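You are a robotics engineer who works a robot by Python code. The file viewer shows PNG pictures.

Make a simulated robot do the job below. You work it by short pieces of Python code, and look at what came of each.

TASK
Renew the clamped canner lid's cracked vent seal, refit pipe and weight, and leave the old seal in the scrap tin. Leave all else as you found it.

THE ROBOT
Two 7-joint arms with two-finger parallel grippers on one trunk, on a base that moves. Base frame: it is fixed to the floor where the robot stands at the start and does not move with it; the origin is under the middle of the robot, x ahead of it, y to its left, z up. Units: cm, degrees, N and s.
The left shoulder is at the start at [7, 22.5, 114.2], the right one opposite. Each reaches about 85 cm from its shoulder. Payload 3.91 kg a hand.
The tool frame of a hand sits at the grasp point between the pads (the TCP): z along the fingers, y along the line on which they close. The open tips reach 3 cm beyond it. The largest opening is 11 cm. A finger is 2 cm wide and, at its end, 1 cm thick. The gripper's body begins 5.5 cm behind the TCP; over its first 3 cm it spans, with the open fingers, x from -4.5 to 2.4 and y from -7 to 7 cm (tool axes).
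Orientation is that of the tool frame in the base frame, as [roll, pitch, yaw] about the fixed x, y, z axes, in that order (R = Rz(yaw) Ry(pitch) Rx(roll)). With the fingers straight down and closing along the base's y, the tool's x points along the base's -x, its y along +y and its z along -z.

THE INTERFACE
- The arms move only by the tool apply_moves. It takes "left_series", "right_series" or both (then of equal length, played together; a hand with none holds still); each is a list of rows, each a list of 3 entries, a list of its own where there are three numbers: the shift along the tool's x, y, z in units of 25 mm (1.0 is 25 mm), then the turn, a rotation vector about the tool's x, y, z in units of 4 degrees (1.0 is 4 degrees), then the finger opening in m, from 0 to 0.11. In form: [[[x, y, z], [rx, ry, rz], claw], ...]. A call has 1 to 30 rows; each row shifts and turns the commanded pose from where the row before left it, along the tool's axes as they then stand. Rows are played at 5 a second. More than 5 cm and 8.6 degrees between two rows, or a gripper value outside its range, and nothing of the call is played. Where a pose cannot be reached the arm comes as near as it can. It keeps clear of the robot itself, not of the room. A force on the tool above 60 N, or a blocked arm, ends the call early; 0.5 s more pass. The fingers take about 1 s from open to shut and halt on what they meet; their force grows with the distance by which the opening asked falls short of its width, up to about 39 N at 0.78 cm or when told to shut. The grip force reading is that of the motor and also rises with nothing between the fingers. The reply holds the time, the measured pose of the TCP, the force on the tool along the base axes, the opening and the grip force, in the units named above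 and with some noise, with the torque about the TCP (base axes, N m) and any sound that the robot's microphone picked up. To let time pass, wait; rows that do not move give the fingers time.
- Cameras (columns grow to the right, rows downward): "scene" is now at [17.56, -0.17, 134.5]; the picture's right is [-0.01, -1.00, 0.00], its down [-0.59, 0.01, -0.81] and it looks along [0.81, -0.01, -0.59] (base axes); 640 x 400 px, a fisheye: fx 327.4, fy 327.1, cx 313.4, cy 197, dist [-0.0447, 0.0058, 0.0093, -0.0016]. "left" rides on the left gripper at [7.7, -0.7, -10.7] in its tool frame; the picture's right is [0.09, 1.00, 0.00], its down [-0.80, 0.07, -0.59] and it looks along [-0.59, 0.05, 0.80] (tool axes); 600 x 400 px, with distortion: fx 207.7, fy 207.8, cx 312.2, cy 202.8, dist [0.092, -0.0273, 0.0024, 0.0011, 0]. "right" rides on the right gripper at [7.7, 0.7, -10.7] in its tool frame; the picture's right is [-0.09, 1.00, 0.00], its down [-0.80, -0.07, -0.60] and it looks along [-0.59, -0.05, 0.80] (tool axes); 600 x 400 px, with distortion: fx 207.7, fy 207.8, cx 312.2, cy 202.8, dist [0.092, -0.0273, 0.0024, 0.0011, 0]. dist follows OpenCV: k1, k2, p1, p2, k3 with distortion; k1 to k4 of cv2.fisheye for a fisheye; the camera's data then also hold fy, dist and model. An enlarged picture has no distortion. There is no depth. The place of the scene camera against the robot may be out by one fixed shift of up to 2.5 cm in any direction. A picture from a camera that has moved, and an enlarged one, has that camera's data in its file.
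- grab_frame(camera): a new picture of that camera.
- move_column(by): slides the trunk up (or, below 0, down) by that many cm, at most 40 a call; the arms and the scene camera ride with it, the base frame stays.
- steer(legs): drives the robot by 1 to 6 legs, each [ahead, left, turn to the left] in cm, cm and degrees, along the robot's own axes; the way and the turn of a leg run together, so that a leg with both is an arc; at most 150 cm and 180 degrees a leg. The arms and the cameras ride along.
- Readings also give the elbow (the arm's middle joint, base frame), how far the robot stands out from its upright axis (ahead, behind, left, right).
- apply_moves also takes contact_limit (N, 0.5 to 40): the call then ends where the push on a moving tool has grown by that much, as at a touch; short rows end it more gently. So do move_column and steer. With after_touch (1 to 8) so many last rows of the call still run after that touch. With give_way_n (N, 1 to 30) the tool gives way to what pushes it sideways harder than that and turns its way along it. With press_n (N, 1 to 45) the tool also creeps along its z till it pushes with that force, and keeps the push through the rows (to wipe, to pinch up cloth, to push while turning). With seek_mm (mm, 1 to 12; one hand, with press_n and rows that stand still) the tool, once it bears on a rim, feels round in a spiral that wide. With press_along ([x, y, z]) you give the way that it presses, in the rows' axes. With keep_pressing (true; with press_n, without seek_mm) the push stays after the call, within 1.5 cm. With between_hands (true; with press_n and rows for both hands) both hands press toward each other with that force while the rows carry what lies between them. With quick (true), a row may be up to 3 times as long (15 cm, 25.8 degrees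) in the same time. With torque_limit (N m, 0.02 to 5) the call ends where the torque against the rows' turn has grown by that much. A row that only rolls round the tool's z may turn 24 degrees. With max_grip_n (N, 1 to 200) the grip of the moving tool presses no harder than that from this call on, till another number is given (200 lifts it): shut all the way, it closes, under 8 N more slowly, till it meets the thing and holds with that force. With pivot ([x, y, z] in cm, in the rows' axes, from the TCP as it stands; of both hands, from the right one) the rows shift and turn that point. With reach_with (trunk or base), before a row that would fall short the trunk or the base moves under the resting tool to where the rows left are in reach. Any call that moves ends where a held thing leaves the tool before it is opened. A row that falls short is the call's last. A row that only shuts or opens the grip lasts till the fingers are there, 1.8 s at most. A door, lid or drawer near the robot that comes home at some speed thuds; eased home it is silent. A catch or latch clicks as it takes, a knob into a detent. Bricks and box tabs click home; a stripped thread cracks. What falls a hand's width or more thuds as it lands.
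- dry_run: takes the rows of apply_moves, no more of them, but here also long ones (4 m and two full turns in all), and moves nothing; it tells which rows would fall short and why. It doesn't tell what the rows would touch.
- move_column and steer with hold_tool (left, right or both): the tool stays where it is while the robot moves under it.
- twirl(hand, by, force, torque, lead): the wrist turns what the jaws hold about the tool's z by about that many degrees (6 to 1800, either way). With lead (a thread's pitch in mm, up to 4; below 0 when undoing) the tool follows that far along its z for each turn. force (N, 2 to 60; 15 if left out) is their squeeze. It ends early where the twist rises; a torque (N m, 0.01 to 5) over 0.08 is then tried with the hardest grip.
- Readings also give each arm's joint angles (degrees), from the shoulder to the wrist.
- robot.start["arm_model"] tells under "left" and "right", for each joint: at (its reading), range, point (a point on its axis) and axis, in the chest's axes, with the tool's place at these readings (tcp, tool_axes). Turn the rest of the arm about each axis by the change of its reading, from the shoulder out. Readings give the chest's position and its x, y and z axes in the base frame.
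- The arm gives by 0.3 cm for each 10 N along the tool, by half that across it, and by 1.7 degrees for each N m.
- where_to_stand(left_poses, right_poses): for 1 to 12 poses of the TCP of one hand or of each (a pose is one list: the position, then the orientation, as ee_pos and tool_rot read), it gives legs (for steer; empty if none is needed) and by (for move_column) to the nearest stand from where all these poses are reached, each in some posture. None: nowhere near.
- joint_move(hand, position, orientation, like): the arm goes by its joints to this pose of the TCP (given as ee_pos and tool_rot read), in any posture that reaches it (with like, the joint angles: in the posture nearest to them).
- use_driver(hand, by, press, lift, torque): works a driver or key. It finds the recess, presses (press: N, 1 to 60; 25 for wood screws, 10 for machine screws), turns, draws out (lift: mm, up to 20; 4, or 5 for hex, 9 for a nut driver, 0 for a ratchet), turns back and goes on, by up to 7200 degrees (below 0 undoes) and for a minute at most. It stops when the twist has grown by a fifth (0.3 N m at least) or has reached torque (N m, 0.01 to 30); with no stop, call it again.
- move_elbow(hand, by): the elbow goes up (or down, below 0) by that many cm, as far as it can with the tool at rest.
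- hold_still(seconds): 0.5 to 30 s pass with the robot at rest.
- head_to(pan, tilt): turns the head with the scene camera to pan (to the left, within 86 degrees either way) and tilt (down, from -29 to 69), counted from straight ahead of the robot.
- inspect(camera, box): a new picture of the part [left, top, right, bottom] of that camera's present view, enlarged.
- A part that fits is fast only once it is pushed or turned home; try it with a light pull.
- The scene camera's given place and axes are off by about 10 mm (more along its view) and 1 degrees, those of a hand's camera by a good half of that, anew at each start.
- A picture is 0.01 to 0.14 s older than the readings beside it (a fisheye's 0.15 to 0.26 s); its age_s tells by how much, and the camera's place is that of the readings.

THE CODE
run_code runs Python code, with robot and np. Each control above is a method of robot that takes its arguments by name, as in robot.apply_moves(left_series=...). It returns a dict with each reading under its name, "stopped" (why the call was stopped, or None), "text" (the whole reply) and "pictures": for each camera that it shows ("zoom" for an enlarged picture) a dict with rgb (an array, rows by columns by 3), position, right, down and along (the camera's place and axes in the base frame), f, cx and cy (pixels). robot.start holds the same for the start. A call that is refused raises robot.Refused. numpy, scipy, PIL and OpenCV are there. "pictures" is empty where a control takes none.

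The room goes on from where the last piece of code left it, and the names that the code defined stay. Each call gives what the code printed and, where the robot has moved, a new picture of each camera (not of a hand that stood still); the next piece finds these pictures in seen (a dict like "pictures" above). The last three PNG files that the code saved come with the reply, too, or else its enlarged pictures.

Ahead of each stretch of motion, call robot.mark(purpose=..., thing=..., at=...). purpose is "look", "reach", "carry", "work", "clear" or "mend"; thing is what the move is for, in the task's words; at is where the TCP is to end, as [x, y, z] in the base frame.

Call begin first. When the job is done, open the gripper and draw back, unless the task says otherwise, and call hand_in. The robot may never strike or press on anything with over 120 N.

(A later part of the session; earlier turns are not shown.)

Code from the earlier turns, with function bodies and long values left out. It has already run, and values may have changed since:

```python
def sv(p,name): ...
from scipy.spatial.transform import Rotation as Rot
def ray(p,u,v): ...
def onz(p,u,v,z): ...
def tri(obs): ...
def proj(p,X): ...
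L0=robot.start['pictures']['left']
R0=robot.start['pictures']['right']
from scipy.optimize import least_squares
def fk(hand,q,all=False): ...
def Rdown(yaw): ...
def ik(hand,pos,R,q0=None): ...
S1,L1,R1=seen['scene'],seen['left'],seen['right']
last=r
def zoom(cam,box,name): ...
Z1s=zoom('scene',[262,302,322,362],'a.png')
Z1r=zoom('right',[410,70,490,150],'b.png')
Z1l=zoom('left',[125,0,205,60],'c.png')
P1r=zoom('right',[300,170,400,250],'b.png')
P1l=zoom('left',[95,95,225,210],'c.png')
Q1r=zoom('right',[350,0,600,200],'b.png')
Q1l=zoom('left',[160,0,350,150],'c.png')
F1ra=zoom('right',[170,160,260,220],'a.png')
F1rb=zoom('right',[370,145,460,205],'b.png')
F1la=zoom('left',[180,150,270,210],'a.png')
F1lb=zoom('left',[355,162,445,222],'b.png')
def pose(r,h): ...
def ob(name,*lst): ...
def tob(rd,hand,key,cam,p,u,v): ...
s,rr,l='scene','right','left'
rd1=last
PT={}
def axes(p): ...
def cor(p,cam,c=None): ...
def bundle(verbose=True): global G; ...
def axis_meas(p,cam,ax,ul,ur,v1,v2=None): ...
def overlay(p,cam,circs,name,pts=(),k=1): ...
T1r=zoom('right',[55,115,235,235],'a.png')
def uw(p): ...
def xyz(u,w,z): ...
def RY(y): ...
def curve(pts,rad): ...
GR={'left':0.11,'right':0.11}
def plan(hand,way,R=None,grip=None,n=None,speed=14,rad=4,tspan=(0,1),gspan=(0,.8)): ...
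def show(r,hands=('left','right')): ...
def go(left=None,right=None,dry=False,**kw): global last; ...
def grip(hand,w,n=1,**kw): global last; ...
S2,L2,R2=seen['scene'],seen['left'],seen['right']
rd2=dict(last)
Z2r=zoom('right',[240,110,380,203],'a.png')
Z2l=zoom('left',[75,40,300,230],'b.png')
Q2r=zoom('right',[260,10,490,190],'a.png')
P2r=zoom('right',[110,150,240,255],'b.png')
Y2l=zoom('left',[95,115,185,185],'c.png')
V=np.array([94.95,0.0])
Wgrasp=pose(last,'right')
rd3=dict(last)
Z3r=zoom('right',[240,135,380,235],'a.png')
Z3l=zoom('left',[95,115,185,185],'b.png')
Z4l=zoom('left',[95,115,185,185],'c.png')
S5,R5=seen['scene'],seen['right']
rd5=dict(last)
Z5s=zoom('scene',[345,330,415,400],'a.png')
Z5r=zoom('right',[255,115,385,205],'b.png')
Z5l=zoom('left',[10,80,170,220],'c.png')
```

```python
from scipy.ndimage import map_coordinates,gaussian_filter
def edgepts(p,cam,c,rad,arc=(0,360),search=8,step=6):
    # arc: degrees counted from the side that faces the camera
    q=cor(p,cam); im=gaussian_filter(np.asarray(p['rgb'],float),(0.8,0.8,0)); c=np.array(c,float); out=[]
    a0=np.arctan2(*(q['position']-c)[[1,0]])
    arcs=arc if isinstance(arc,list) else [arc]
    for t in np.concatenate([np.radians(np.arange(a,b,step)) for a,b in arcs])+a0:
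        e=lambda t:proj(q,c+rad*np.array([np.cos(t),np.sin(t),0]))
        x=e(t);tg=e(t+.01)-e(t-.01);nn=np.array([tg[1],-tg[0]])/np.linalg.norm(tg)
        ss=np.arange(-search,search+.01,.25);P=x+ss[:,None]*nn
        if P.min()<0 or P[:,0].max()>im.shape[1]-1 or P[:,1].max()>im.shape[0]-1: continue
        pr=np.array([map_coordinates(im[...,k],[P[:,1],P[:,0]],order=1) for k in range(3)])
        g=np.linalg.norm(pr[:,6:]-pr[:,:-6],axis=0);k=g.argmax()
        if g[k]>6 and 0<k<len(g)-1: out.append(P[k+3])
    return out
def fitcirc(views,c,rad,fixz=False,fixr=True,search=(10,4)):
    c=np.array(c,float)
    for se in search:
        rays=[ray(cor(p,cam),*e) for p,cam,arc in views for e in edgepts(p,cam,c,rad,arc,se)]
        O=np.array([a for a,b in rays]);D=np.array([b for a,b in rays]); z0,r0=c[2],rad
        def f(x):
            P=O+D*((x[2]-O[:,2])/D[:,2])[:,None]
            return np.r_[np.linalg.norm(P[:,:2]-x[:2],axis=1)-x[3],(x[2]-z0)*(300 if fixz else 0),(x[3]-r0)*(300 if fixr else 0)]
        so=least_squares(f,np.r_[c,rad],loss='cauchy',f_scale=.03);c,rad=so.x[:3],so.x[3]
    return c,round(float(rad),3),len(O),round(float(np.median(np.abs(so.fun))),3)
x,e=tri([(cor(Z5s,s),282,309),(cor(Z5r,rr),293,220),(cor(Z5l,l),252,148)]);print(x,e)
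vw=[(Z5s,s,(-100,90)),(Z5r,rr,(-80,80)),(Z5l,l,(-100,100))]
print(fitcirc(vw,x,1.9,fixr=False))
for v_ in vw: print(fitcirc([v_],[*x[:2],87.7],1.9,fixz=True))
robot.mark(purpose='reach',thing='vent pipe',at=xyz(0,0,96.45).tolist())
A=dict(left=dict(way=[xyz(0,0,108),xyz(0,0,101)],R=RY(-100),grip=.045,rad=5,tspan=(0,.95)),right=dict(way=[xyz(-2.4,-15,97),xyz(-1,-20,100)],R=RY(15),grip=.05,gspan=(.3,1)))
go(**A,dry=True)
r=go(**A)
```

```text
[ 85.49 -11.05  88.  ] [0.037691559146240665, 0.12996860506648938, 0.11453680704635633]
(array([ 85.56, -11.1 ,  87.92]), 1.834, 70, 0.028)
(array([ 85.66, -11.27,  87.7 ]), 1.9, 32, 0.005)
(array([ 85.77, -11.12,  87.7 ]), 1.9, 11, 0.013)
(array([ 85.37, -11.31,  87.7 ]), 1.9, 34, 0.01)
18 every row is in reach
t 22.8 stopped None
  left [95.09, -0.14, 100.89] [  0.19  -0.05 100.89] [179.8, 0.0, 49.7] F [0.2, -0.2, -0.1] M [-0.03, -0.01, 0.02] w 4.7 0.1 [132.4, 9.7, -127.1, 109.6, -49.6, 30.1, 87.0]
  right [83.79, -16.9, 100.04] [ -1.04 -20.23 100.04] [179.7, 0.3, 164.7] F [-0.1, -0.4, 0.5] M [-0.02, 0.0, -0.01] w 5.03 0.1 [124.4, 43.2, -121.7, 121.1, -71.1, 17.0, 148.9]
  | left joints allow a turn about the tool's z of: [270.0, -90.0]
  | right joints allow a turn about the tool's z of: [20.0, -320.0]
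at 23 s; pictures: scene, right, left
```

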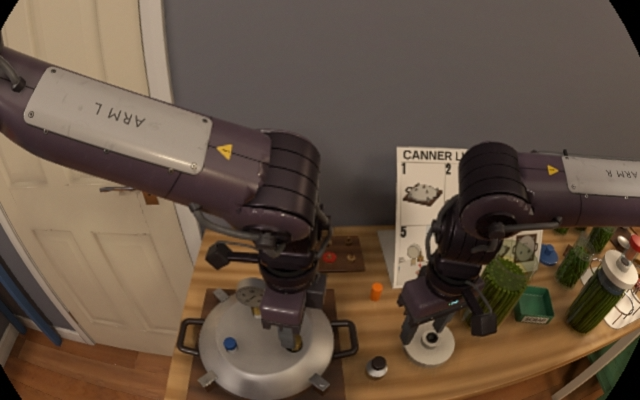

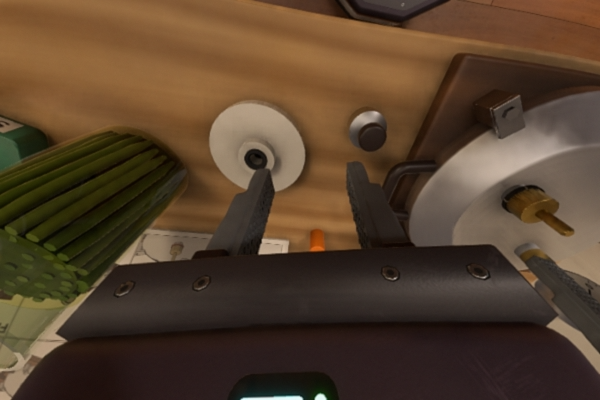

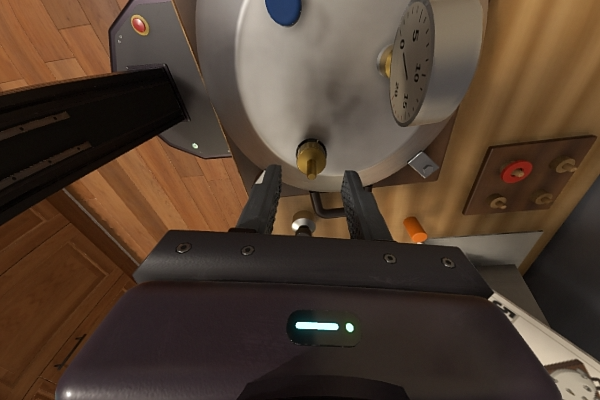

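```python
S6,L6,R6=seen['scene'],seen['left'],seen['right']; rd6=dict(last)
Z6l=zoom('left',[255,120,370,200],'a.png'); Z6r=zoom('right',[485,165,600,255],'b.png'); P6l=zoom('left',[395,125,595,255],'c.png')
W6r=robot.inspect(camera='right',box=[325,95,415,165])['pictures']['zoom']; W6s=robot.inspect(camera='scene',box=[348,338,408,398])['pictures']['zoom']
for n in PT: print(n,proj(cor(P6l,l),PT[n]))
print(proj(cor(Z6l,l),[*V,97.56]),proj(cor(Z6r,rr),[*V,97.56]))
cs=[([*V,94.85],1.35),([*V,93.2],1.5),([*V,92.85],1.5)]
overlay(Z6l,l,cs,'a.png',[[*V,97.56]]);overlay(Z6r,rr,cs,'b.png',[[*V,97.56]]); sv(P6l,'c.png')
```

```text
bFL [300.71  70.77]
bFR [220.92 270.89]
blue [-309.19 -358.81]
boltBL [ 331.32 -746.18]
boltBR [122.04 133.68]
boltFL [-623.67 -572.  ]
boltFR [-386.78  189.89]
knob [-226.04  202.85]
newseal [369.31 146.23]
orange [ 94.82 340.4 ]
pegBL [521.41 135.85]
pegBR [457.3  236.24]
pegFL [378.6  152.48]
pegFR [330.3  247.28]
sheet [ 90.45 349.37]
[304.93 276.19] [415.32 289.1 ]
at 23 s; pictures: a.png, b.png, c.png
```

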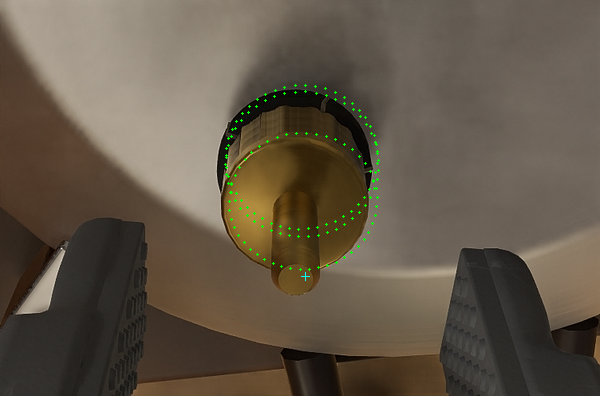

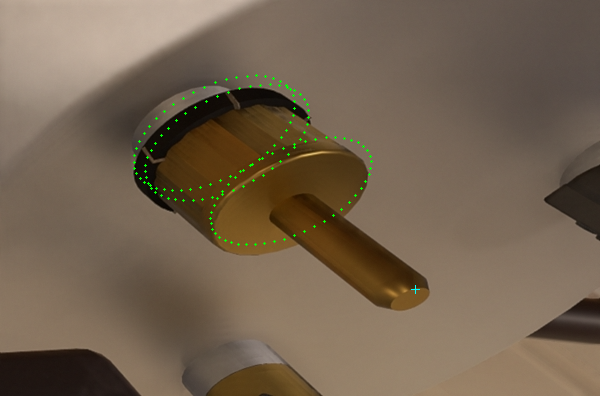

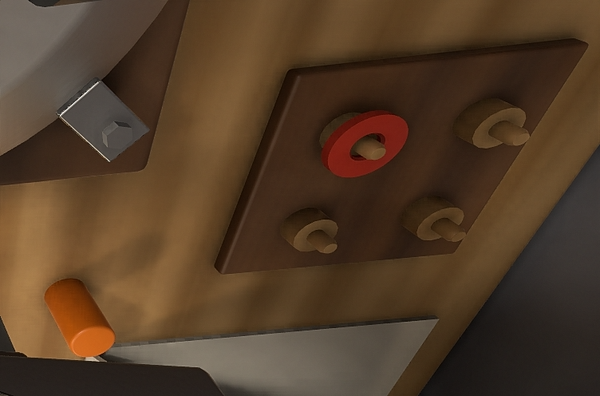

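```python
for i in range(3):
    g=robot.grab_frame(camera='left'); print(list(g.keys()),g['text'][:300],g['pictures']['left']['position'],g['pictures']['left']['along']*100)
def incam(rd,h,p):
    t,R=pose(rd,h); return R.T@(p['position']-t),Rot.from_matrix(R.T@axes(p)).as_euler('xyz',degrees=True)
for rd,p in ((robot.start,L0),(rd1,L1),(rd2,L2),(rd6,L6)): print(incam(rd,'left',p))
for rd,p in ((robot.start,R0),(rd1,R1),(rd2,R2),(rd3,Z3r),(rd5,R5),(rd6,R6)): print(incam(rd,'right',p))
for rd in (rd2,rd3,rd5): print(rd['left_ee_pos'],rd['left_tool_rot'],rd['left_joint angles'],rd['chest position'],rd['chest axes'][2],rd['robot x, y, heading'])
t,R=pose(rd6,'left')
c,*e=fitcirc([(Z6l,l,[(60,150),(210,300)])],[V[0]-.1,V[1]-.05,94.8],1.35,fixz=True,fixr=False);print(c,e,R.T@(c-t))
c=onz(cor(Z6l,l),296,280,97.56);print(c,R.T@(c-t))
for a,b in [((1,-1),(143,223)),((1,1),(463,249)),((-1,1),(439,360))]: print(proj(cor(Z6l,l),t+R@[a[0]*G[0],a[1]*(2.35+G[1]),3]),b)
```

```text
['stopped', 'text', 'taken', 'pictures'] taken [ 99.49   6.49 111.78] [-34.05 -48.73 -80.4 ]
['stopped', 'text', 'taken', 'pictures'] taken [ 99.49   6.49 111.78] [-34.05 -48.73 -80.4 ]
['stopped', 'text', 'taken', 'pictures'] taken [ 99.49   6.49 111.78] [-34.05 -48.73 -80.4 ]
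(array([  7.74,  -0.46, -10.73]), array([-36.44,   0.02,  84.91]))
(array([  7.89,  -0.55, -10.69]), array([-36.55,  -0.06,  85.02]))
(array([  8.02,  -0.65, -10.72]), array([-36.63,  -0.05,  84.92]))
(array([  7.9 ,  -0.89, -10.89]), array([-36.46,  -0.  ,  84.92]))
(array([  7.78,   0.62, -10.56]), array([-36.58,  -0.01,  95.03]))
(array([  7.77,   0.66, -10.7 ]), array([-36.5 ,   0.12,  95.05]))
(array([  7.89,   0.71, -10.74]), array([-36.62,   0.04,  94.97]))
(array([  7.84,   0.62, -10.82]), array([-36.41,  -0.05,  94.98]))
(array([  7.66,   0.6 , -10.84]), array([-36.46,   0.04,  95.01]))
(array([  7.67,   0.72, -10.7 ]), array([-36.53,   0.03,  94.99]))
[106.82, 18.59, 109.99] [-179.8, 0.0, 134.7] [148.7, 45.0, -135.7, 115.3, -74.6, 34.6, 133.9] [57.48, 19.21, 122.05] [0.0038, -0.0009, 1.0] [57.07, 19.4, -30.3]
[106.85, 18.61, 109.97] [-179.8, 0.0, 134.7] [148.7, 45.0, -135.7, 115.4, -74.5, 34.5, 134.0] [57.68, 19.25, 122.19] [0.0041, -0.0008, 1.0] [57.07, 19.4, -30.3]
[106.84, 18.65, 110.04] [-179.8, -0.1, 134.7] [148.7, 45.1, -135.9, 115.3, -74.5, 34.4, 133.8] [57.57, 19.08, 122.21] [0.0038, -0.0016, 1.0] [57.07, 19.4, -30.3]
[94.78  0.02 94.8 ] [1.362, 30, 0.007] [-0.08 -0.36  6.09]
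[94.79  0.03 97.56] [-0.07 -0.35  3.33]
[165.16 220.67] (143, 223)
[481.01 245.86] (463, 249)
[458.4  350.13] (439, 360)
at 23 s; pictures: none, as the robot has not moved
```

```python
MOUNT={'left':(np.array([7.88,-.64,-10.75]),Rot.from_euler('xyz',[-36.52,0,84.94],degrees=True).as_matrix()),'right':(np.array([7.77,.65,-10.72]),Rot.from_euler('xyz',[-36.52,0,95.0],degrees=True).as_matrix())}
def fix(p,cam,rd):
    if cam=='scene':
        if np.linalg.norm(p['position']-S1['position'])<.5 and p['along']@S1['along']/np.linalg.norm(p['along'])/np.linalg.norm(S1['along'])>np.cos(.006):
            for k in ('position','right','down','along'): p[k]=S1[k]
        return p
    t,R=pose(rd,cam); p['position']=t+R@MOUNT[cam][0]; p['right'],p['down'],p['along']=(R@MOUNT[cam][1]).T; return p
for rd,ls,rs,ss in [(rd1,[L1,Z1l,P1l,Q1l,F1la,F1lb],[R1,Z1r,P1r,Q1r,F1ra,F1rb,T1r],[]),(rd2,[L2,Z2l,Y2l],[R2,Z2r,Q2r,P2r],[]),(rd3,[Z3l,Z4l],[Z3r],[]),(rd5,[Z5l],[Z5r],[Z5s]),(rd6,[L6,Z6l,P6l],[R6,Z6r,W6r],[W6s])]:
    for p in ls: fix(p,l,rd)
    for p in rs: fix(p,rr,rd)
    for p in ss: fix(p,s,rd)
def zoom(cam,box,name=None):
    p=robot.inspect(camera=cam,box=[int(round(b)) for b in box])['pictures']['zoom']
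    if name: sv(p,name)
    return fix(p,cam,last)
ob('pipetip',(l,Z6l,296,280),(rr,Z6r,410,299),(l,Z4l,228,257))
ob('bFL',(l,P6l,292,71));ob('boltBR',(l,P6l,119,136));ob('newseal',(l,P6l,367,145));ob('orange',(l,P6l,93,341));ob('pegBL',(l,P6l,521,137));ob('pegBR',(l,P6l,458,235));ob('pegFL',(l,P6l,377,151));ob('pegFR',(l,P6l,329,246))
tob(rd6,l,('f',1,-1),l,Z6l,143,223);tob(rd6,l,('f',1,1),l,Z6l,463,249);tob(rd6,l,('f',-1,1),l,Z6l,439,360)
tob(rd3,rr,('f',1,-1),rr,Z3r,177,130);tob(rd3,rr,('f',1,1),rr,Z3r,406,111)
bundle()
c,*e=fitcirc([(Z6l,l,[(60,150),(210,300)])],[V[0],V[1],94.8],1.35,fixz=True,fixr=False);print(c,e,R.T@(c-t))
print('seal low edge',fitcirc([(Z6l,l,(-70,70)),(Z6r,rr,(-80,80)),(Z4l,l,(-70,70)),(Z3r,rr,(-60,60)),(Z1s,s,(-70,70))],[V[0],V[1],92.9],1.5,fixr=False))
print('weight top edge',fitcirc([(Z2r,rr,(-70,70)),(Y2l,l,(-60,30)),(Z1s,s,(-70,70)),(Z1r,rr,(-70,70))],[V[0],V[1],97.6],1.9,fixr=False))
print('weight on table',fitcirc(vw+[(W6r,rr,(-80,80)),(W6s,s,(-80,80))],[85.55,-11.1,87.85],1.9))
```

```text
{'scene': array([-0.54,  1.59, -0.12,  0.4 ,  0.37, -0.95]), 'right': array([ 0.36, -0.2 ,  1.07, -0.12, -0.47,  0.  ]), 'left': array([-0.15,  0.03, -0.64, -0.02,  0.31,  0.09])} [ 0.97  0.09  3.    2.37  2.53  4.6  -6.39] cost 39.37882598761012
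bFL [112.14 -14.97  86.3 ] [0.1  0.09 0.15]
bFR [106.83 -24.55  86.39] [0.11 0.13 0.17]
blue [99.55  9.32 93.98] [0.05 0.04 0.11]
boltBL [113.25   6.92  91.  ] [0.11 0.08 0.21]
boltBR [104.05  -9.94  91.  ] [0.05 0.06 0.11]
boltFL [96.29 16.04 91.26] [0.06 0.06 0.13]
boltFR [87.2  -0.76 91.07] [0.05 0.05 0.15]
knob [95.03 -0.04 99.84] [0.06 0.02 0.12]
newseal [113.2  -18.96  88.02] [0.1  0.1  0.14]
orange [ 99.73 -21.89  89.48] [0.06 0.08 0.11]
pegBL [118.19 -21.68  88.5 ] [0.16 0.13 0.18]
pegBR [115.68 -26.04  88.61] [0.12 0.13 0.15]
pegFL [113.18 -18.94  88.57] [0.1  0.1  0.14]
pegFR [110.78 -23.4   88.54] [0.09 0.11 0.13]
pipetip [95.07 -0.08 97.55] [0.03 0.03 0.07]
sheet [ 99.3  -26.59  86.19] [0.08 0.13 0.16]
[('boltBR', 'scene', 1.83, 3.0), ('pipetip', 'left', 0.89, 2.0), ('bFL', 'left', 1.72, 2.4), (('f', -1, 1), 'left', 1.01, 3.1)]
[95.05 -0.13 94.8 ] [1.347, 29, 0.009] [-0.02 -0.06  6.09]
seal low edge (array([95.08, -0.01, 92.92]), 1.513, 101, 0.017)
weight top edge (array([95.09, -0.07, 97.51]), 1.96, 74, 0.017)
weight on table (array([ 85.64, -11.24,  87.84]), 1.9, 109, 0.024)
at 23 s; pictures: none, as the robot has not moved
```

```python
V=np.array([95.06,-0.08])
r=go(left=dict(way=[xyz(0,0,96.45)],R=RY(-100),speed=5))
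Z7l=zoom('left',[255,140,370,220]); Z7r=zoom('right',[485,165,600,255])
cs=[([*V,94.8],1.35),([*V,93.2],1.5),([*V,92.9],1.5)]
overlay(Z7l,l,cs,'a.png',[[*V,97.56]]);overlay(Z7r,rr,cs,'b.png',[[*V,97.56]]); _=zoom('scene',[220,240,350,370],'c.png')
```

```text
t 24.3 stopped None
  left [94.89, 0.02, 96.64] [-0.2  -0.   96.64] [179.8, 0.0, 49.7] F [-0.2, 0.9, -0.2] M [-0.01, 0.01, 0.0] w 4.7 0.0 [126.6, 8.0, -129.0, 108.8, -48.0, 24.3, 87.3]
  | left joints allow a turn about the tool's z of: [270.0, -90.0]
at 24 s; pictures: scene, left, a.png, b.png, c.png
```

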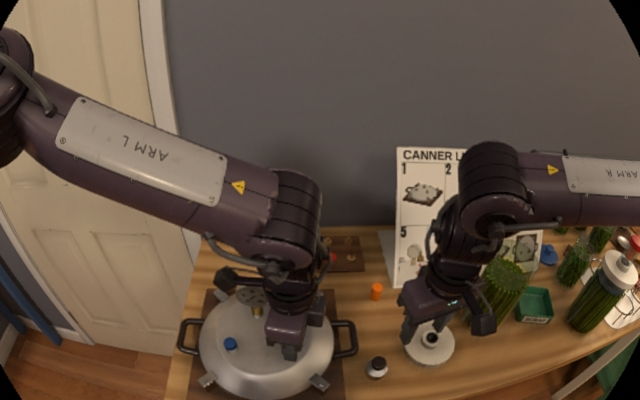

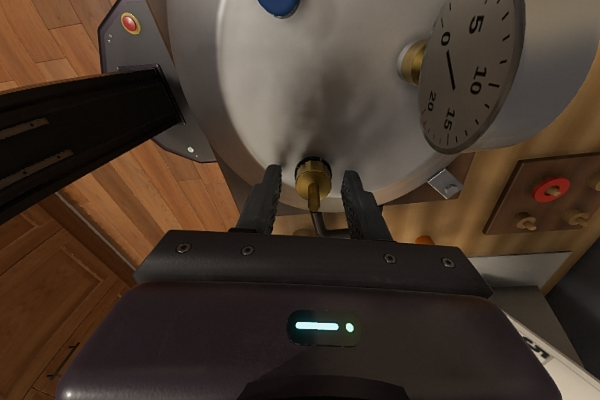

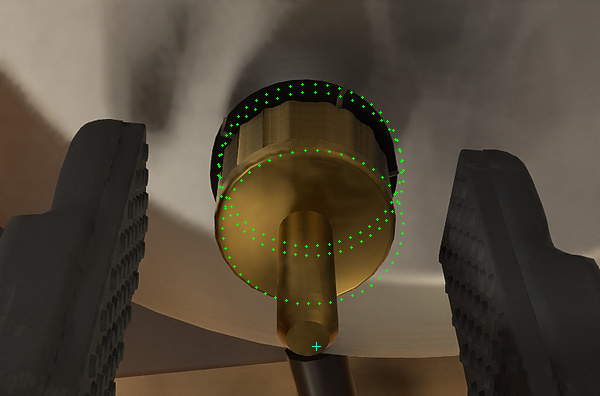

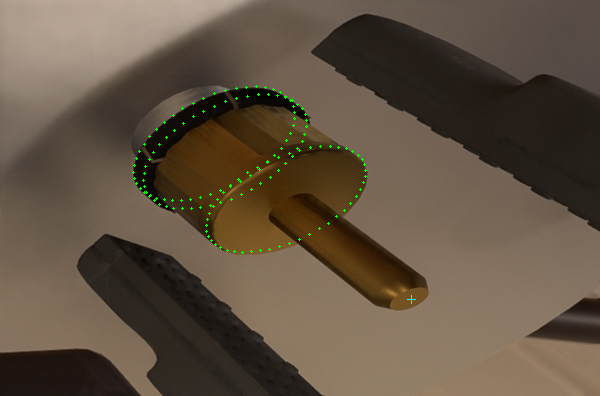

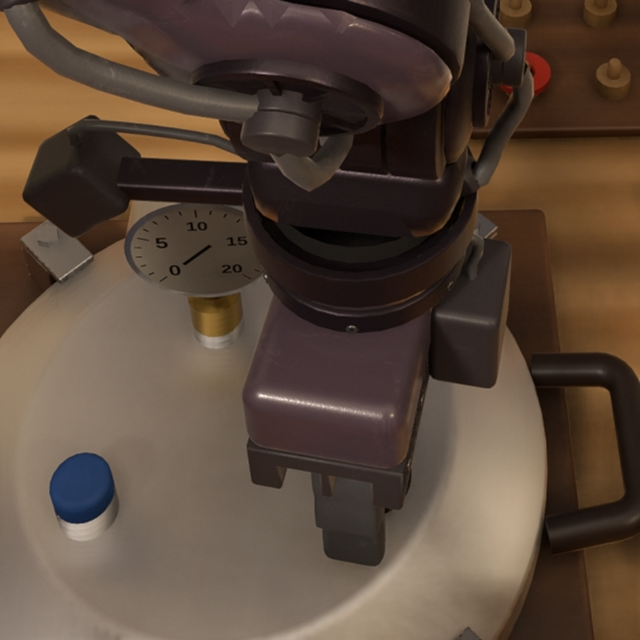

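```python
t,R=pose(last,'left')
c,*e=fitcirc([(Z7l,l,[(70,150),(210,290)])],[V[0]-.1,V[1]+.05,94.8],1.35,fixz=True,fixr=False);print(c,e,R.T@(c-t))
c,*e=fitcirc([(Z7l,l,(-80,80))],[V[0]-.1,V[1]+.05,92.92],1.51,fixz=True);print(c,e,R.T@(c-t))
print(seen['left']['position'],Z7l['position'])
for a in [(1,-1),(-1,-1),(1,1),(-1,1)]: print(a,proj(cor(Z7r,rr),t+R@[a[0]*G[0],a[1]*(2.35+G[1]),3]),proj(cor(Z7l,l),t+R@[a[0]*G[0],a[1]*(2.35+G[1]),3]))
```

```text
[95.    0.03 94.8 ] [1.352, 28, 0.004] [0.08 0.07 1.84]
[95.01  0.05 92.92] [1.51, 27, 0.003] [0.1  0.06 3.72]
[ 99.3    6.45 107.44] [ 99.47   6.47 107.39]
(1, -1) [393.38  77.9 ] [144.9  124.88]
(-1, -1) [320.9   48.46] [144.69 233.01]
(1, 1) [180.97 253.56] [462.05 150.02]
(-1, 1) [114.   231.19] [440.51 254.68]
at 24 s; pictures: none, as the robot has not moved
```

```python
def call(fn,hands,**kw):
    global last
    r=getattr(robot,fn)(**kw); last={**last,**r}; show(r,hands); return r
r=call('apply_moves',[l],left_series=[[[0.07/2.5,0.03/2.5,0.1/2.5],[0,0,0],0.03],[[0,0,0],[0,0,0],0.0]]); GR[l]=0.0
Pgrasp=pose(last,l); G8l=zoom('left',[255,140,370,220]); G8r=zoom('right',[485,165,600,255],'a.png')
if r['stopped'] is None and 2.3<r['left_width']<2.9:
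    robot.mark(purpose='work',thing='vent pipe',at=xyz(0,0,96.8).tolist())
    r=call('twirl',[l],hand='left',by=-360,force=39,torque=1.2,lead=-1.5)
    Z8l=zoom('left',[255,140,370,220],'b.png'); Z8r=zoom('right',[485,165,600,255],'c.png')
```

```text
t 25.6 stopped None
  left [95.05, 0.12, 96.54] [-0.11  0.17 96.54] [179.8, 0.0, 49.7] F [1.3, -1.8, 3.2] M [0.08, 0.18, -0.01] w 2.61 38.8 [126.5, 8.2, -129.2, 108.7, -48.1, 24.3, 87.1]
  | left joints allow a turn about the tool's z of: [270.0, -100.0]
t 43.3 stopped None
  left [95.1, -0.06, 96.88] [ 0.02  0.04 96.88] [179.8, -0.2, 49.5] F [-0.3, 0.1, 0.3] M [0.01, 0.03, -0.02] w 4.09 0.1 [110.3, 16.4, -110.7, 105.4, -70.8, 14.4, 77.6]
  | fingers rolled: -360.0
  | strokes: 3
at 43 s; pictures: scene, left, a.png, b.png, c.png
```

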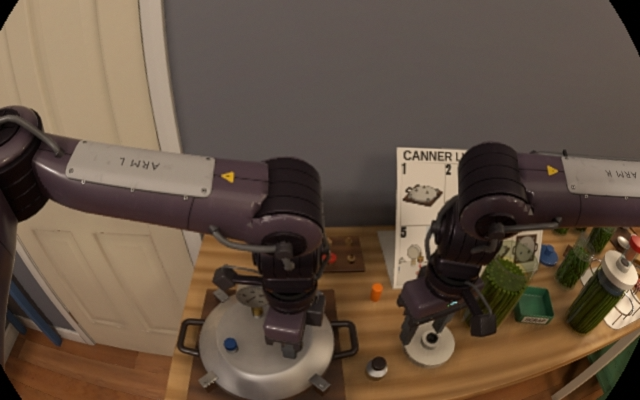

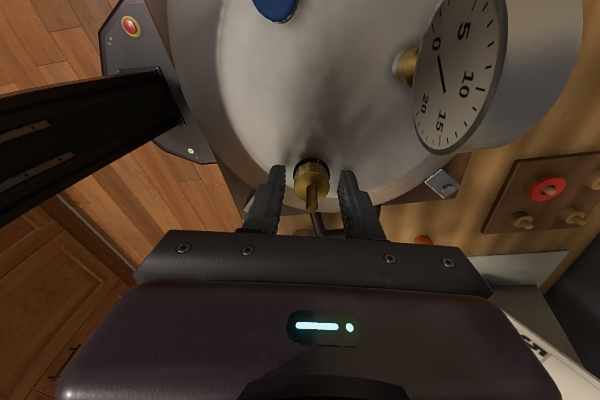

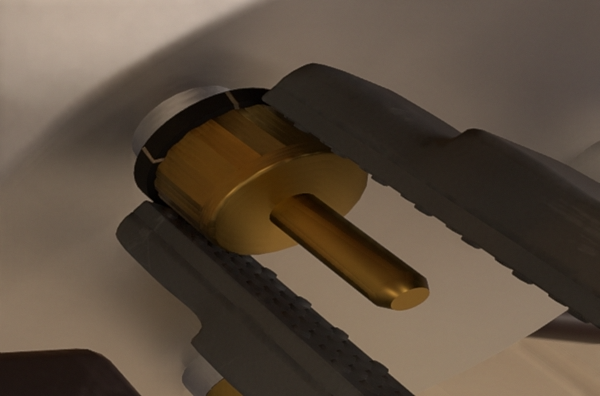

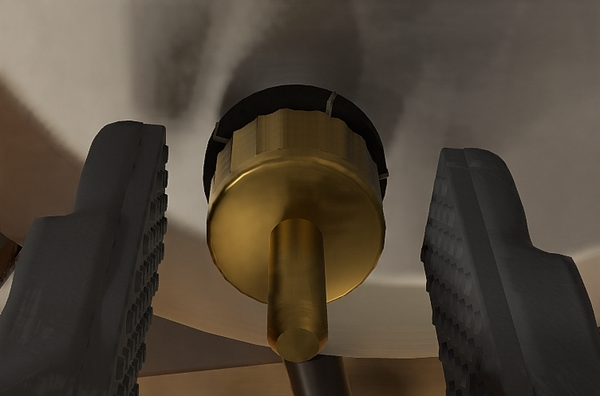

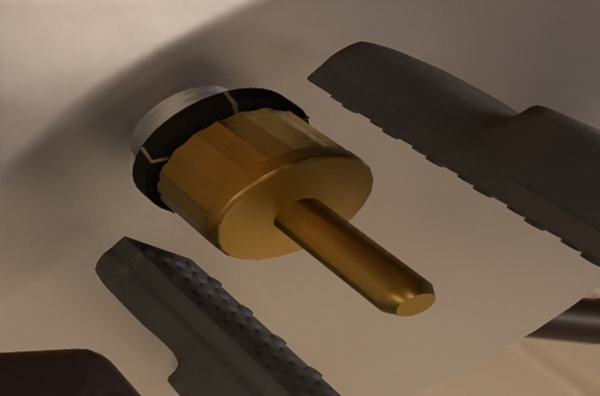

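```python
print(axis_meas(Z8r,rr,V,410,410.1,299)[0],axis_meas(Z8r,rr,V,416.5,416.6,305)[0])
r=call('twirl',[l],hand='left',by=-1440,force=30,torque=1.2,lead=-1.5)
Z9l=zoom('left',[255,140,370,220],'b.png'); Z9r=zoom('right',[485,165,600,255],'c.png'); rd9=dict(last)
```

```text
[95.05 -0.07 97.55] [95.06 -0.08 97.69]
t 75.2 stopped it has come off its thread and is still held
  left [94.97, -0.02, 97.56] [-0.11  0.01 97.56] [179.6, -0.5, 130.4] F [0.1, 0.5, -0.5] M [0.01, 0.0, -0.01] w 2.63 25.7 [103.1, 17.9, -102.2, 103.6, -79.5, 10.2, 155.9]
  | fingers rolled: -800.0
  | strokes: 5
  | stopped: it has come off its thread and is still held
at 75 s; pictures: scene, left, b.png, c.png
```

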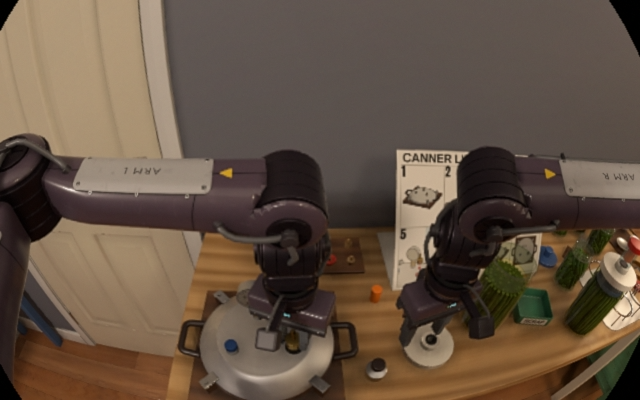

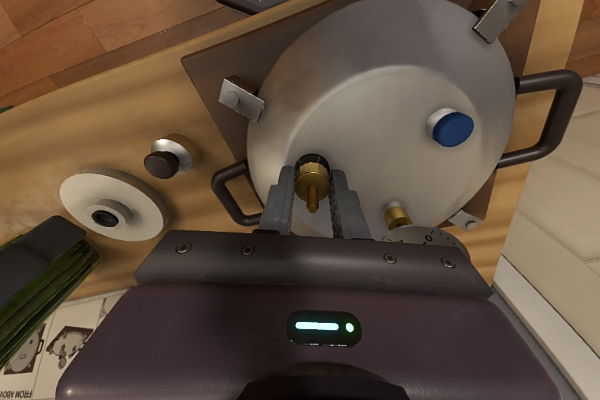

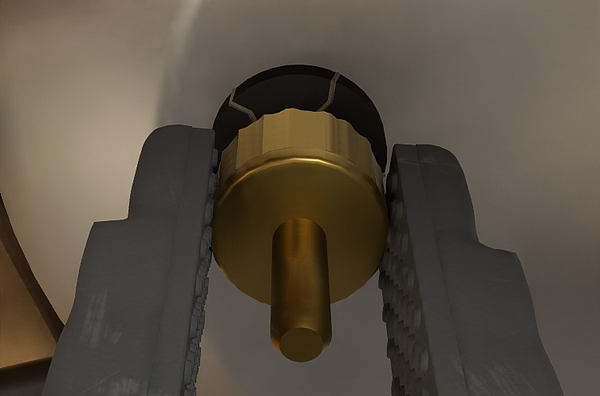

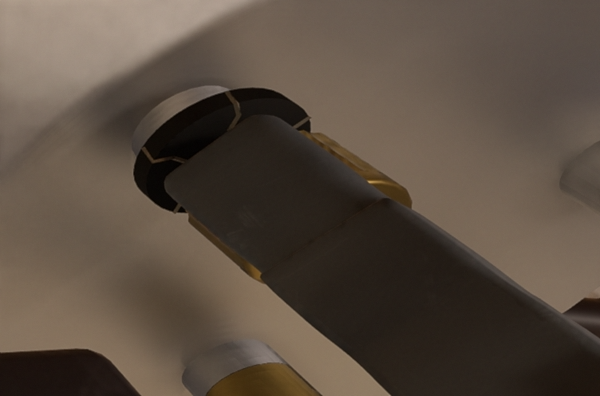

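```python
Poff=pose(last,l); GR[l]=0.0
t,R=Poff
c,*e=fitcirc([(Z9l,l,[(100,150),(210,260)])],[V[0],V[1],t[2]-1.8],1.35,fixz=True,fixr=False);print(c,e,R.T@(c-t))
print(last['chest position'],last['chest axes'],last['robot x, y, heading'])
robot.mark(purpose='carry',thing='vent pipe',at=xyz(0,18,102).tolist())
r=go(left=dict(way=[t+[0,0,4.2],xyz(0,18,102)],R=RY(-19),rad=2.5,speed=10))
if r['stopped'] is None:
    robot.mark(purpose='reach',thing='cracked vent seal',at=xyz(0,0,95.45).tolist())
    r=go(right=dict(way=[xyz(0,0,101.5),xyz(0,0,98.6)],R=RY(75),grip=.045,rad=2.5,tspan=(0,.92)))
```

```text
[95.01 -0.06 95.76] [1.326, 17, 0.004] [-0.07 -0.01  1.8 ]
[57.52, 18.96, 122.9] [[0.8635, -0.5043, -0.0042], [0.5043, 0.8635, 0.0008], [0.0032, -0.0028, 1.0]] [57.07, 19.4, -30.3]
t 78.7 stopped None
  left [104.19, 15.45, 102.02] [ -0.02  18.01 102.02] [179.8, 0.0, 130.7] F [0.3, 0.4, -0.4] M [-0.01, 0.01, 0.01] w 2.59 38.6 [126.2, 46.6, -122.5, 118.4, -74.3, 18.6, 138.3]
  | left joints allow a turn about the tool's z of: [310.0, -30.0]
t 82.6 stopped None
  right [94.99, -0.22, 98.65] [ 0.01 -0.16 98.65] [179.9, 0.1, -135.6] F [0.3, -0.1, -0.1] M [0.01, 0.0, -0.03] w 4.45 0.0 [118.2, 5.8, -116.6, 100.8, -61.7, 23.2, 109.5]
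  | right joints allow a turn about the tool's z of: [70.0, -200.0]
at 83 s; pictures: scene, right, left
```

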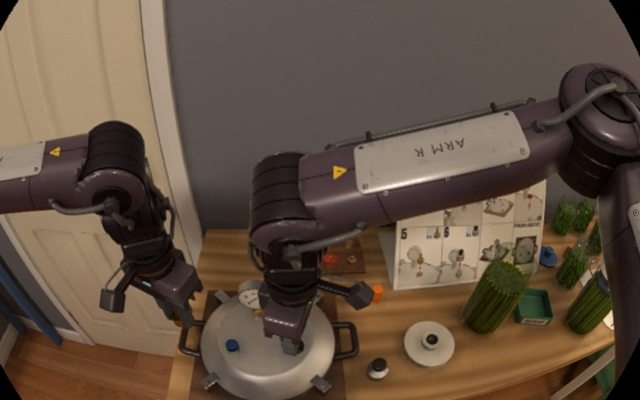

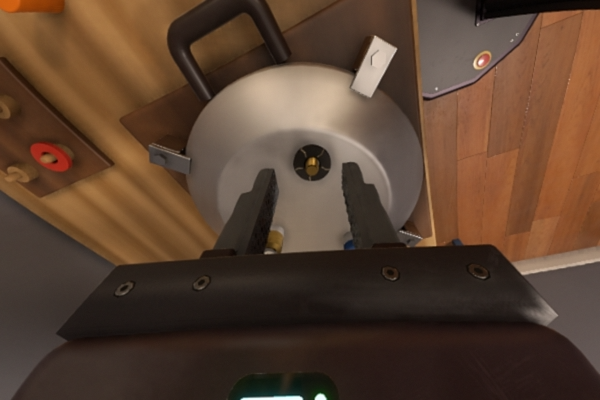

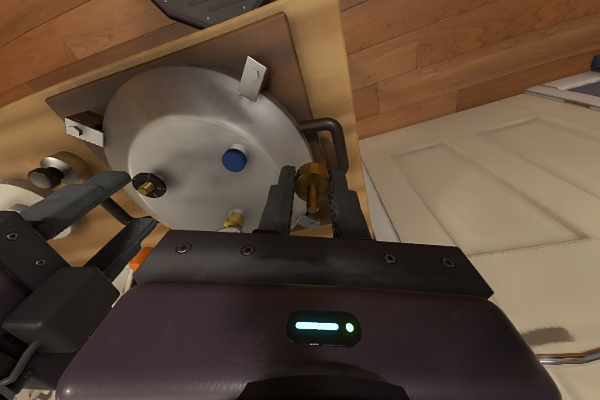

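```python
rd10=dict(last)
Z10r=zoom('right',[262,128,362,198],'a.png'); Z10l=zoom('left',[108,155,188,215],'b.png'); N10r=zoom('right',[0,120,120,205],'c.png')
print('low',fitcirc([(Z10r,rr,(-70,70)),(Z10l,l,(-70,70))],[*V,92.92],1.51))
print('top',fitcirc([(Z10r,rr,(110,250)),(Z10l,l,(110,250))],[*V,93.25],1.51))
print(proj(cor(N10r,rr),PT['newseal']),proj(cor(N10r,rr),PT['pegFL']),proj(cor(N10r,rr),PT['bFL']))
```

```text
low (array([95.15, -0.03, 92.96]), 1.51, 32, 0.004)
top (array([94.98,  0.01, 93.29]), 1.51, 32, 0.003)
[261.13 178.61] [237.81 189.95] [534.95 213.11]
at 83 s; pictures: a.png, b.png, c.png
```

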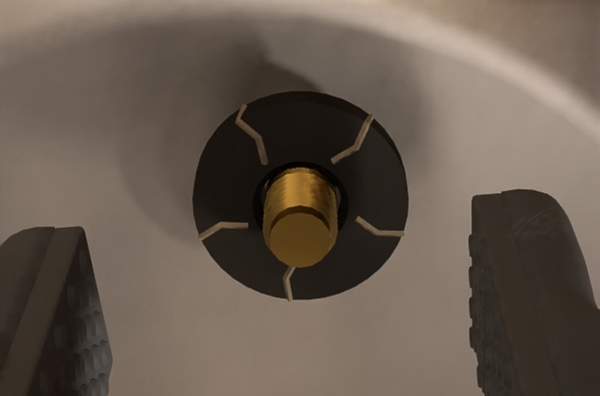

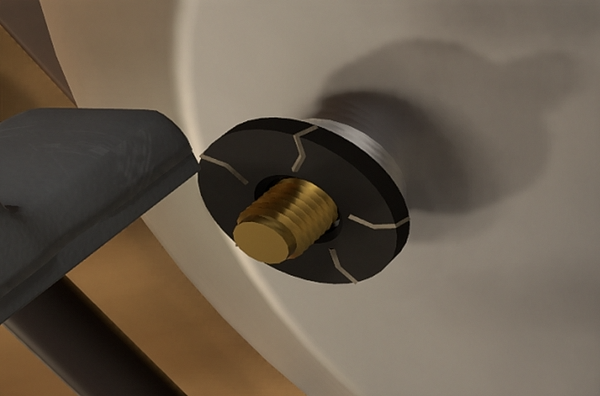

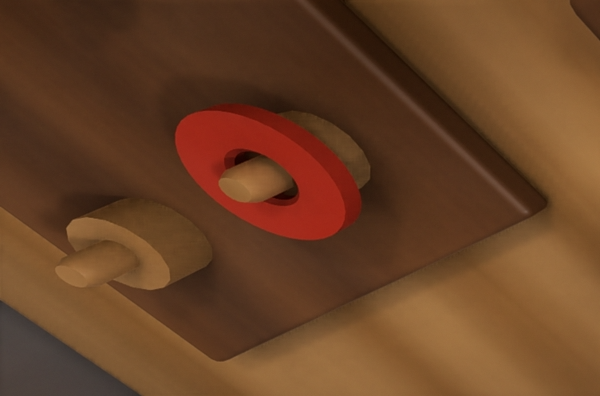

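```python
J10=zoom('scene',[455,235,640,345],'a.png')
def cyl(u,w,r,zs): return [(xyz(u,w,z),r) for z in zs]
cs=cyl(7.4,-39.8,4.8,[85.6,105])+cyl(.5,-70.2,4.8,[85.6,105])+cyl(6.3,-53,1.5,[86])
overlay(J10,s,cs,'a.png',k=1.5); overlay(R1,rr,cs,'b.png',k=1.7); overlay(R6,rr,cs[:2],'c.png',k=1.5)
```

```text
at 83 s; pictures: a.png, b.png, c.png
```

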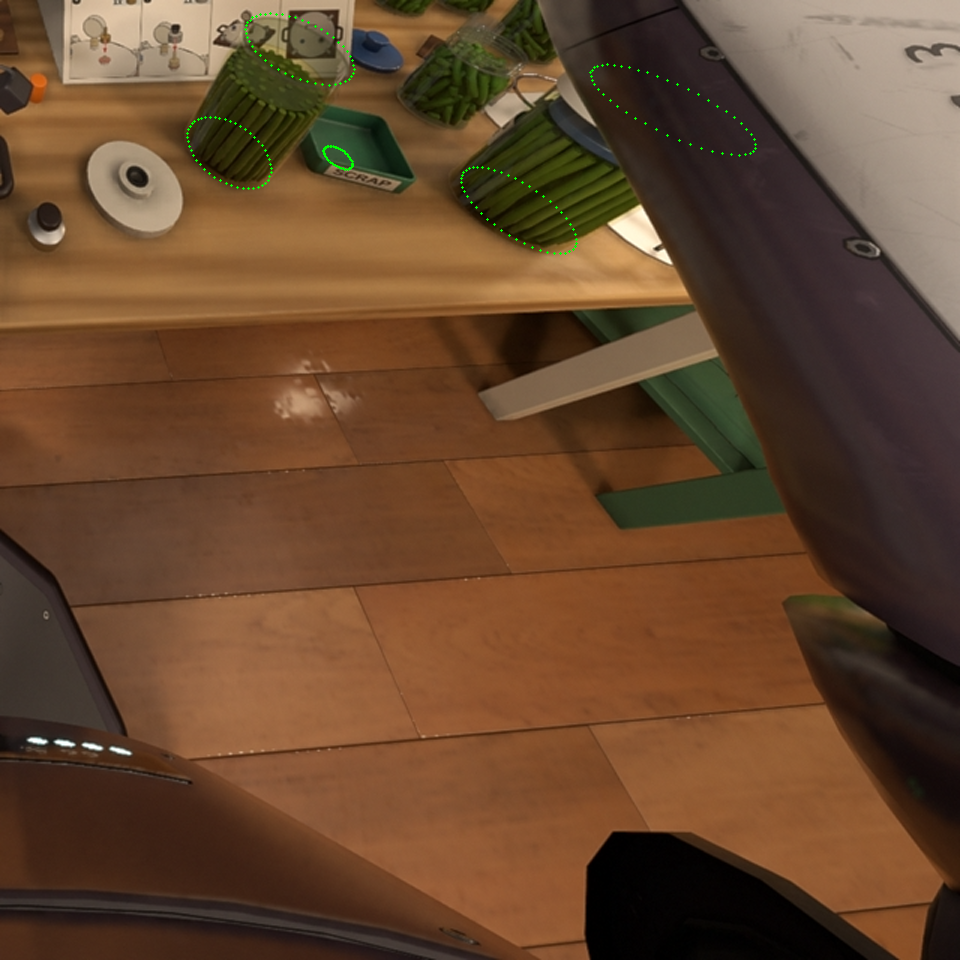

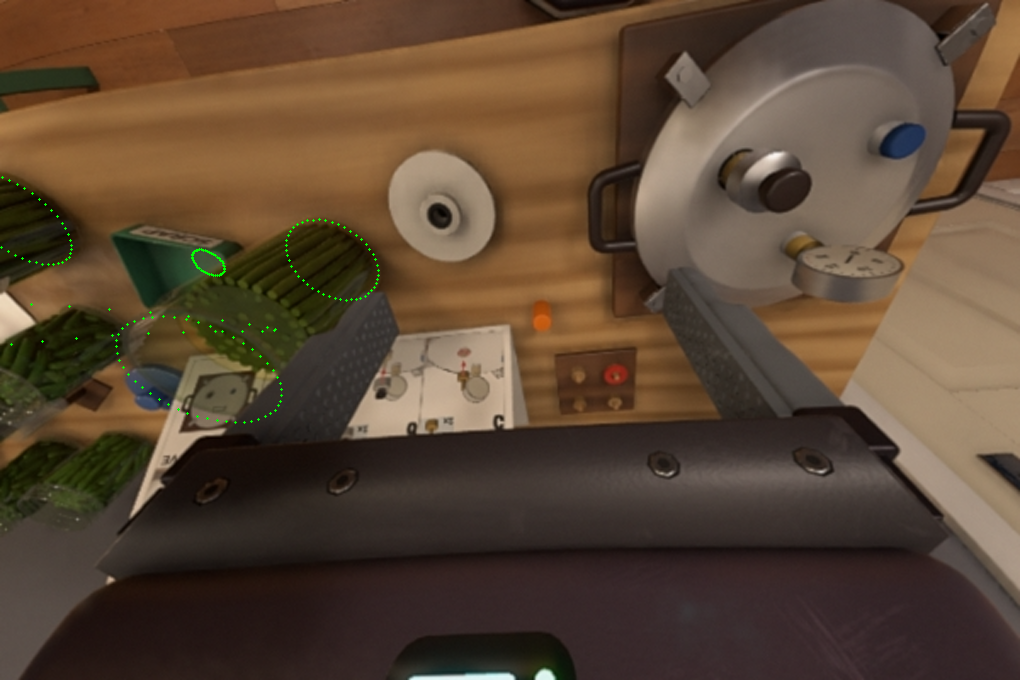

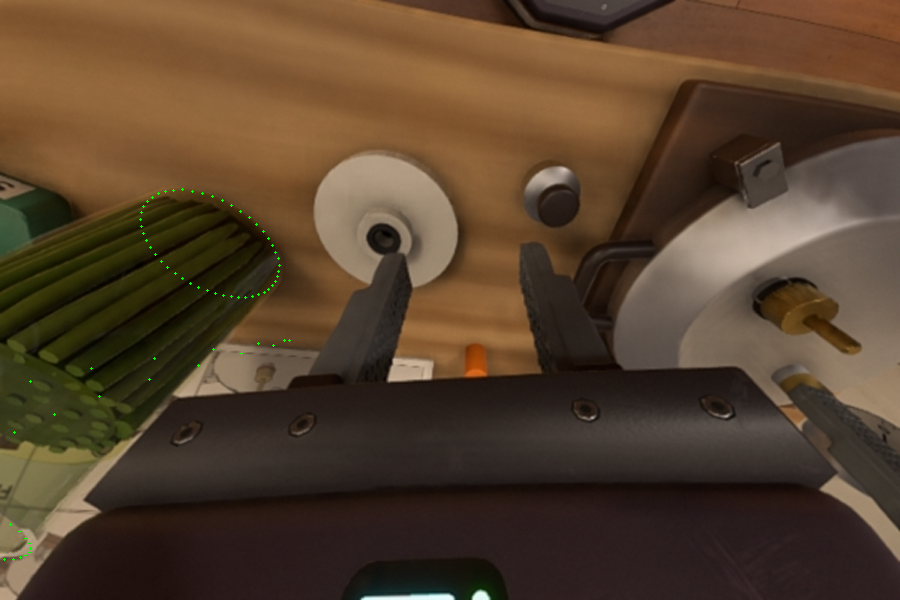

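```python
STUD=tri([(cor(Z10r,rr),300,238),(cor(Z10l,l),262,242)]);print('stud top',STUD)
ob('stud',(rr,Z10r,300,238),(l,Z10l,262,242)); ob('newseal',(rr,N10r,262,176)); ob('pegFL',(rr,N10r,235,190))
r=go(right=dict(way=[[95.06,-0.06,95.5]],R=RY(75),speed=4))
r=grip('right',0.0,max_grip_n=15)
Z11r=zoom('right',[252,138,372,218],'a.png'); Z11l=zoom('left',[108,155,188,215],'b.png'); Sgrasp=pose(last,rr); rd11=dict(last)
```

```text
stud top (array([95.06, -0.02, 94.27]), [0.10145565260398416, 0.10145565260395438])
t 84.1 stopped None
  right [95.01, -0.03, 95.56] [-0.07  0.02 95.56] [179.9, -0.1, -135.0] F [0.6, 0.1, -0.7] M [-0.01, -0.03, 0.02] w 4.45 0.1 [115.4, 4.0, -119.4, 99.9, -58.8, 20.4, 109.7]
  | right joints allow a turn about the tool's z of: [70.0, -180.0]
t 85.7 stopped None
  right [95.05, -0.07, 95.57] [-0.01  0.   95.57] [179.9, -0.4, -135.0] F [-0.7, 0.6, 0.2] M [0.04, 0.01, 0.01] w 2.91 13.6 [115.4, 3.7, -119.4, 99.6, -59.1, 20.5, 109.6]
  | right joints allow a turn about the tool's z of: [70.0, -180.0]
at 86 s; pictures: scene, right, a.png, b.png
```

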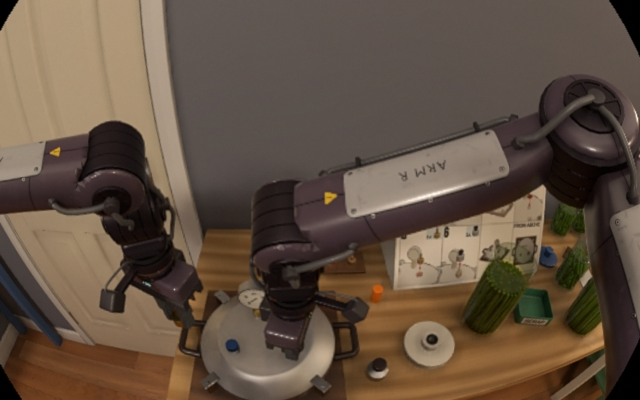

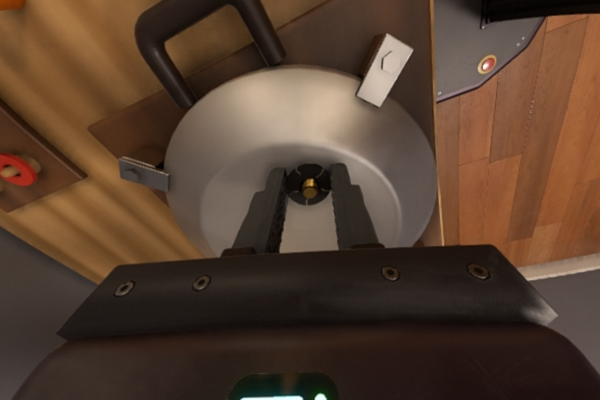

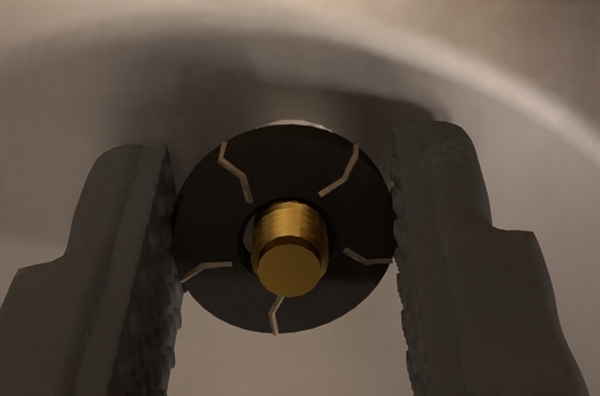

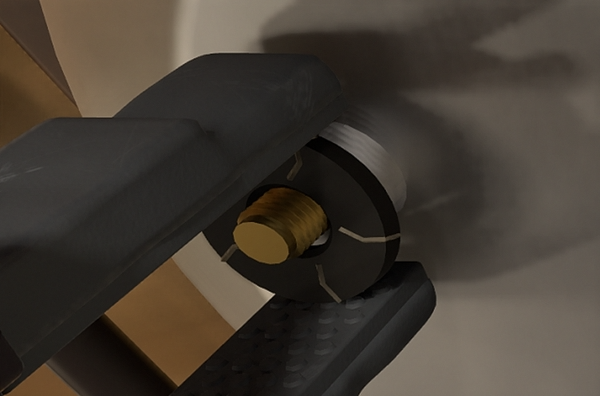

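```python
for n,a,b,c_,d_ in [('D',(286,279),(372,227),(272,314),(362,240)),('E',(220,225),(334,262),(203,265),(321,281)),('C',(377,233),(301,153),(367,262),(298,162))]:
    print(n,tri([(cor(Z10r,rr),*a),(cor(Z10l,l),*b)]),tri([(cor(Z11r,rr),*c_),(cor(Z11l,l),*d_)]))
robot.mark(purpose='carry',thing='cracked vent seal',at=xyz(7.2,-54,89.6).tolist())
r=go(right=dict(way=[Sgrasp[0]+[0,0,2.5]],speed=4))
A=dict(right=dict(way=[xyz(0,0,101),xyz(-3,-30,104),xyz(-3,-50,104),xyz(7.2,-54,102),xyz(7.2,-54,100.5)],R=RY(32),rad=[3,8,6,2],speed=18))
go(**A,dry=True)
_=zoom('left',[108,155,188,215],'a.png')
if r['stopped'] is None and r['right_width']>2.5: r=go(**A)
```

```text
D (array([96.07,  0.55, 93.35]), [0.08785222039682708, 0.08785222039681778]) (array([96.13,  0.53, 93.7 ]), [0.04882832068147243, 0.048828320681470354])
E (array([95.96, -0.69, 93.31]), [0.04394489760340561, 0.04394489760338754]) (array([96.02, -0.71, 93.78]), [0.028066283231655675, 0.028066283231671797])
C (array([94.68,  1.09, 93.31]), [0.07593929126500529, 0.07593929126499728]) (array([94.75,  1.07, 93.49]), [0.06123738521232522, 0.061237385212316836])
t 87.2 stopped None
  right [95.06, 0.07, 98.04] [-0.08  0.13 98.04] [179.9, -0.4, -135.0] F [-0.7, -0.5, 0.4] M [0.0, -0.01, 0.0] w 2.91 13.2 [117.9, 4.7, -117.2, 100.4, -61.2, 23.0, 109.6]
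  | right joints allow a turn about the tool's z of: [70.0, -190.0]
20 right hand would fall short: row 12, 13, 14 (row 12: joint 3, 5 at its end (1 is at the shoulder); short by 0.4 cm and 0.0 degrees; another posture of the arm reaches the last pose; with reach_with the robot looks for a place from which the rows are in reach)
t 90.2 stopped None
  right [72.94, -31.85, 103.59] [ -2.93 -38.6  103.59] [180.0, 0.1, -163.2] F [-0.9, -1.0, -0.4] M [0.02, 0.02, 0.02] w 2.91 13.7 [151.3, 70.0, -146.5, 117.9, -84.2, 16.7, 82.1]
  | right hand out of reach, approached as far as the arm can: row 13 (row 13: joint 3, 5 at its end (1 is at the shoulder); short by 4.6 cm and 3.0 degrees)
  | right joints allow a turn about the tool's z of: [90.0, -250.0]
at 90 s; pictures: scene, right, a.png
```

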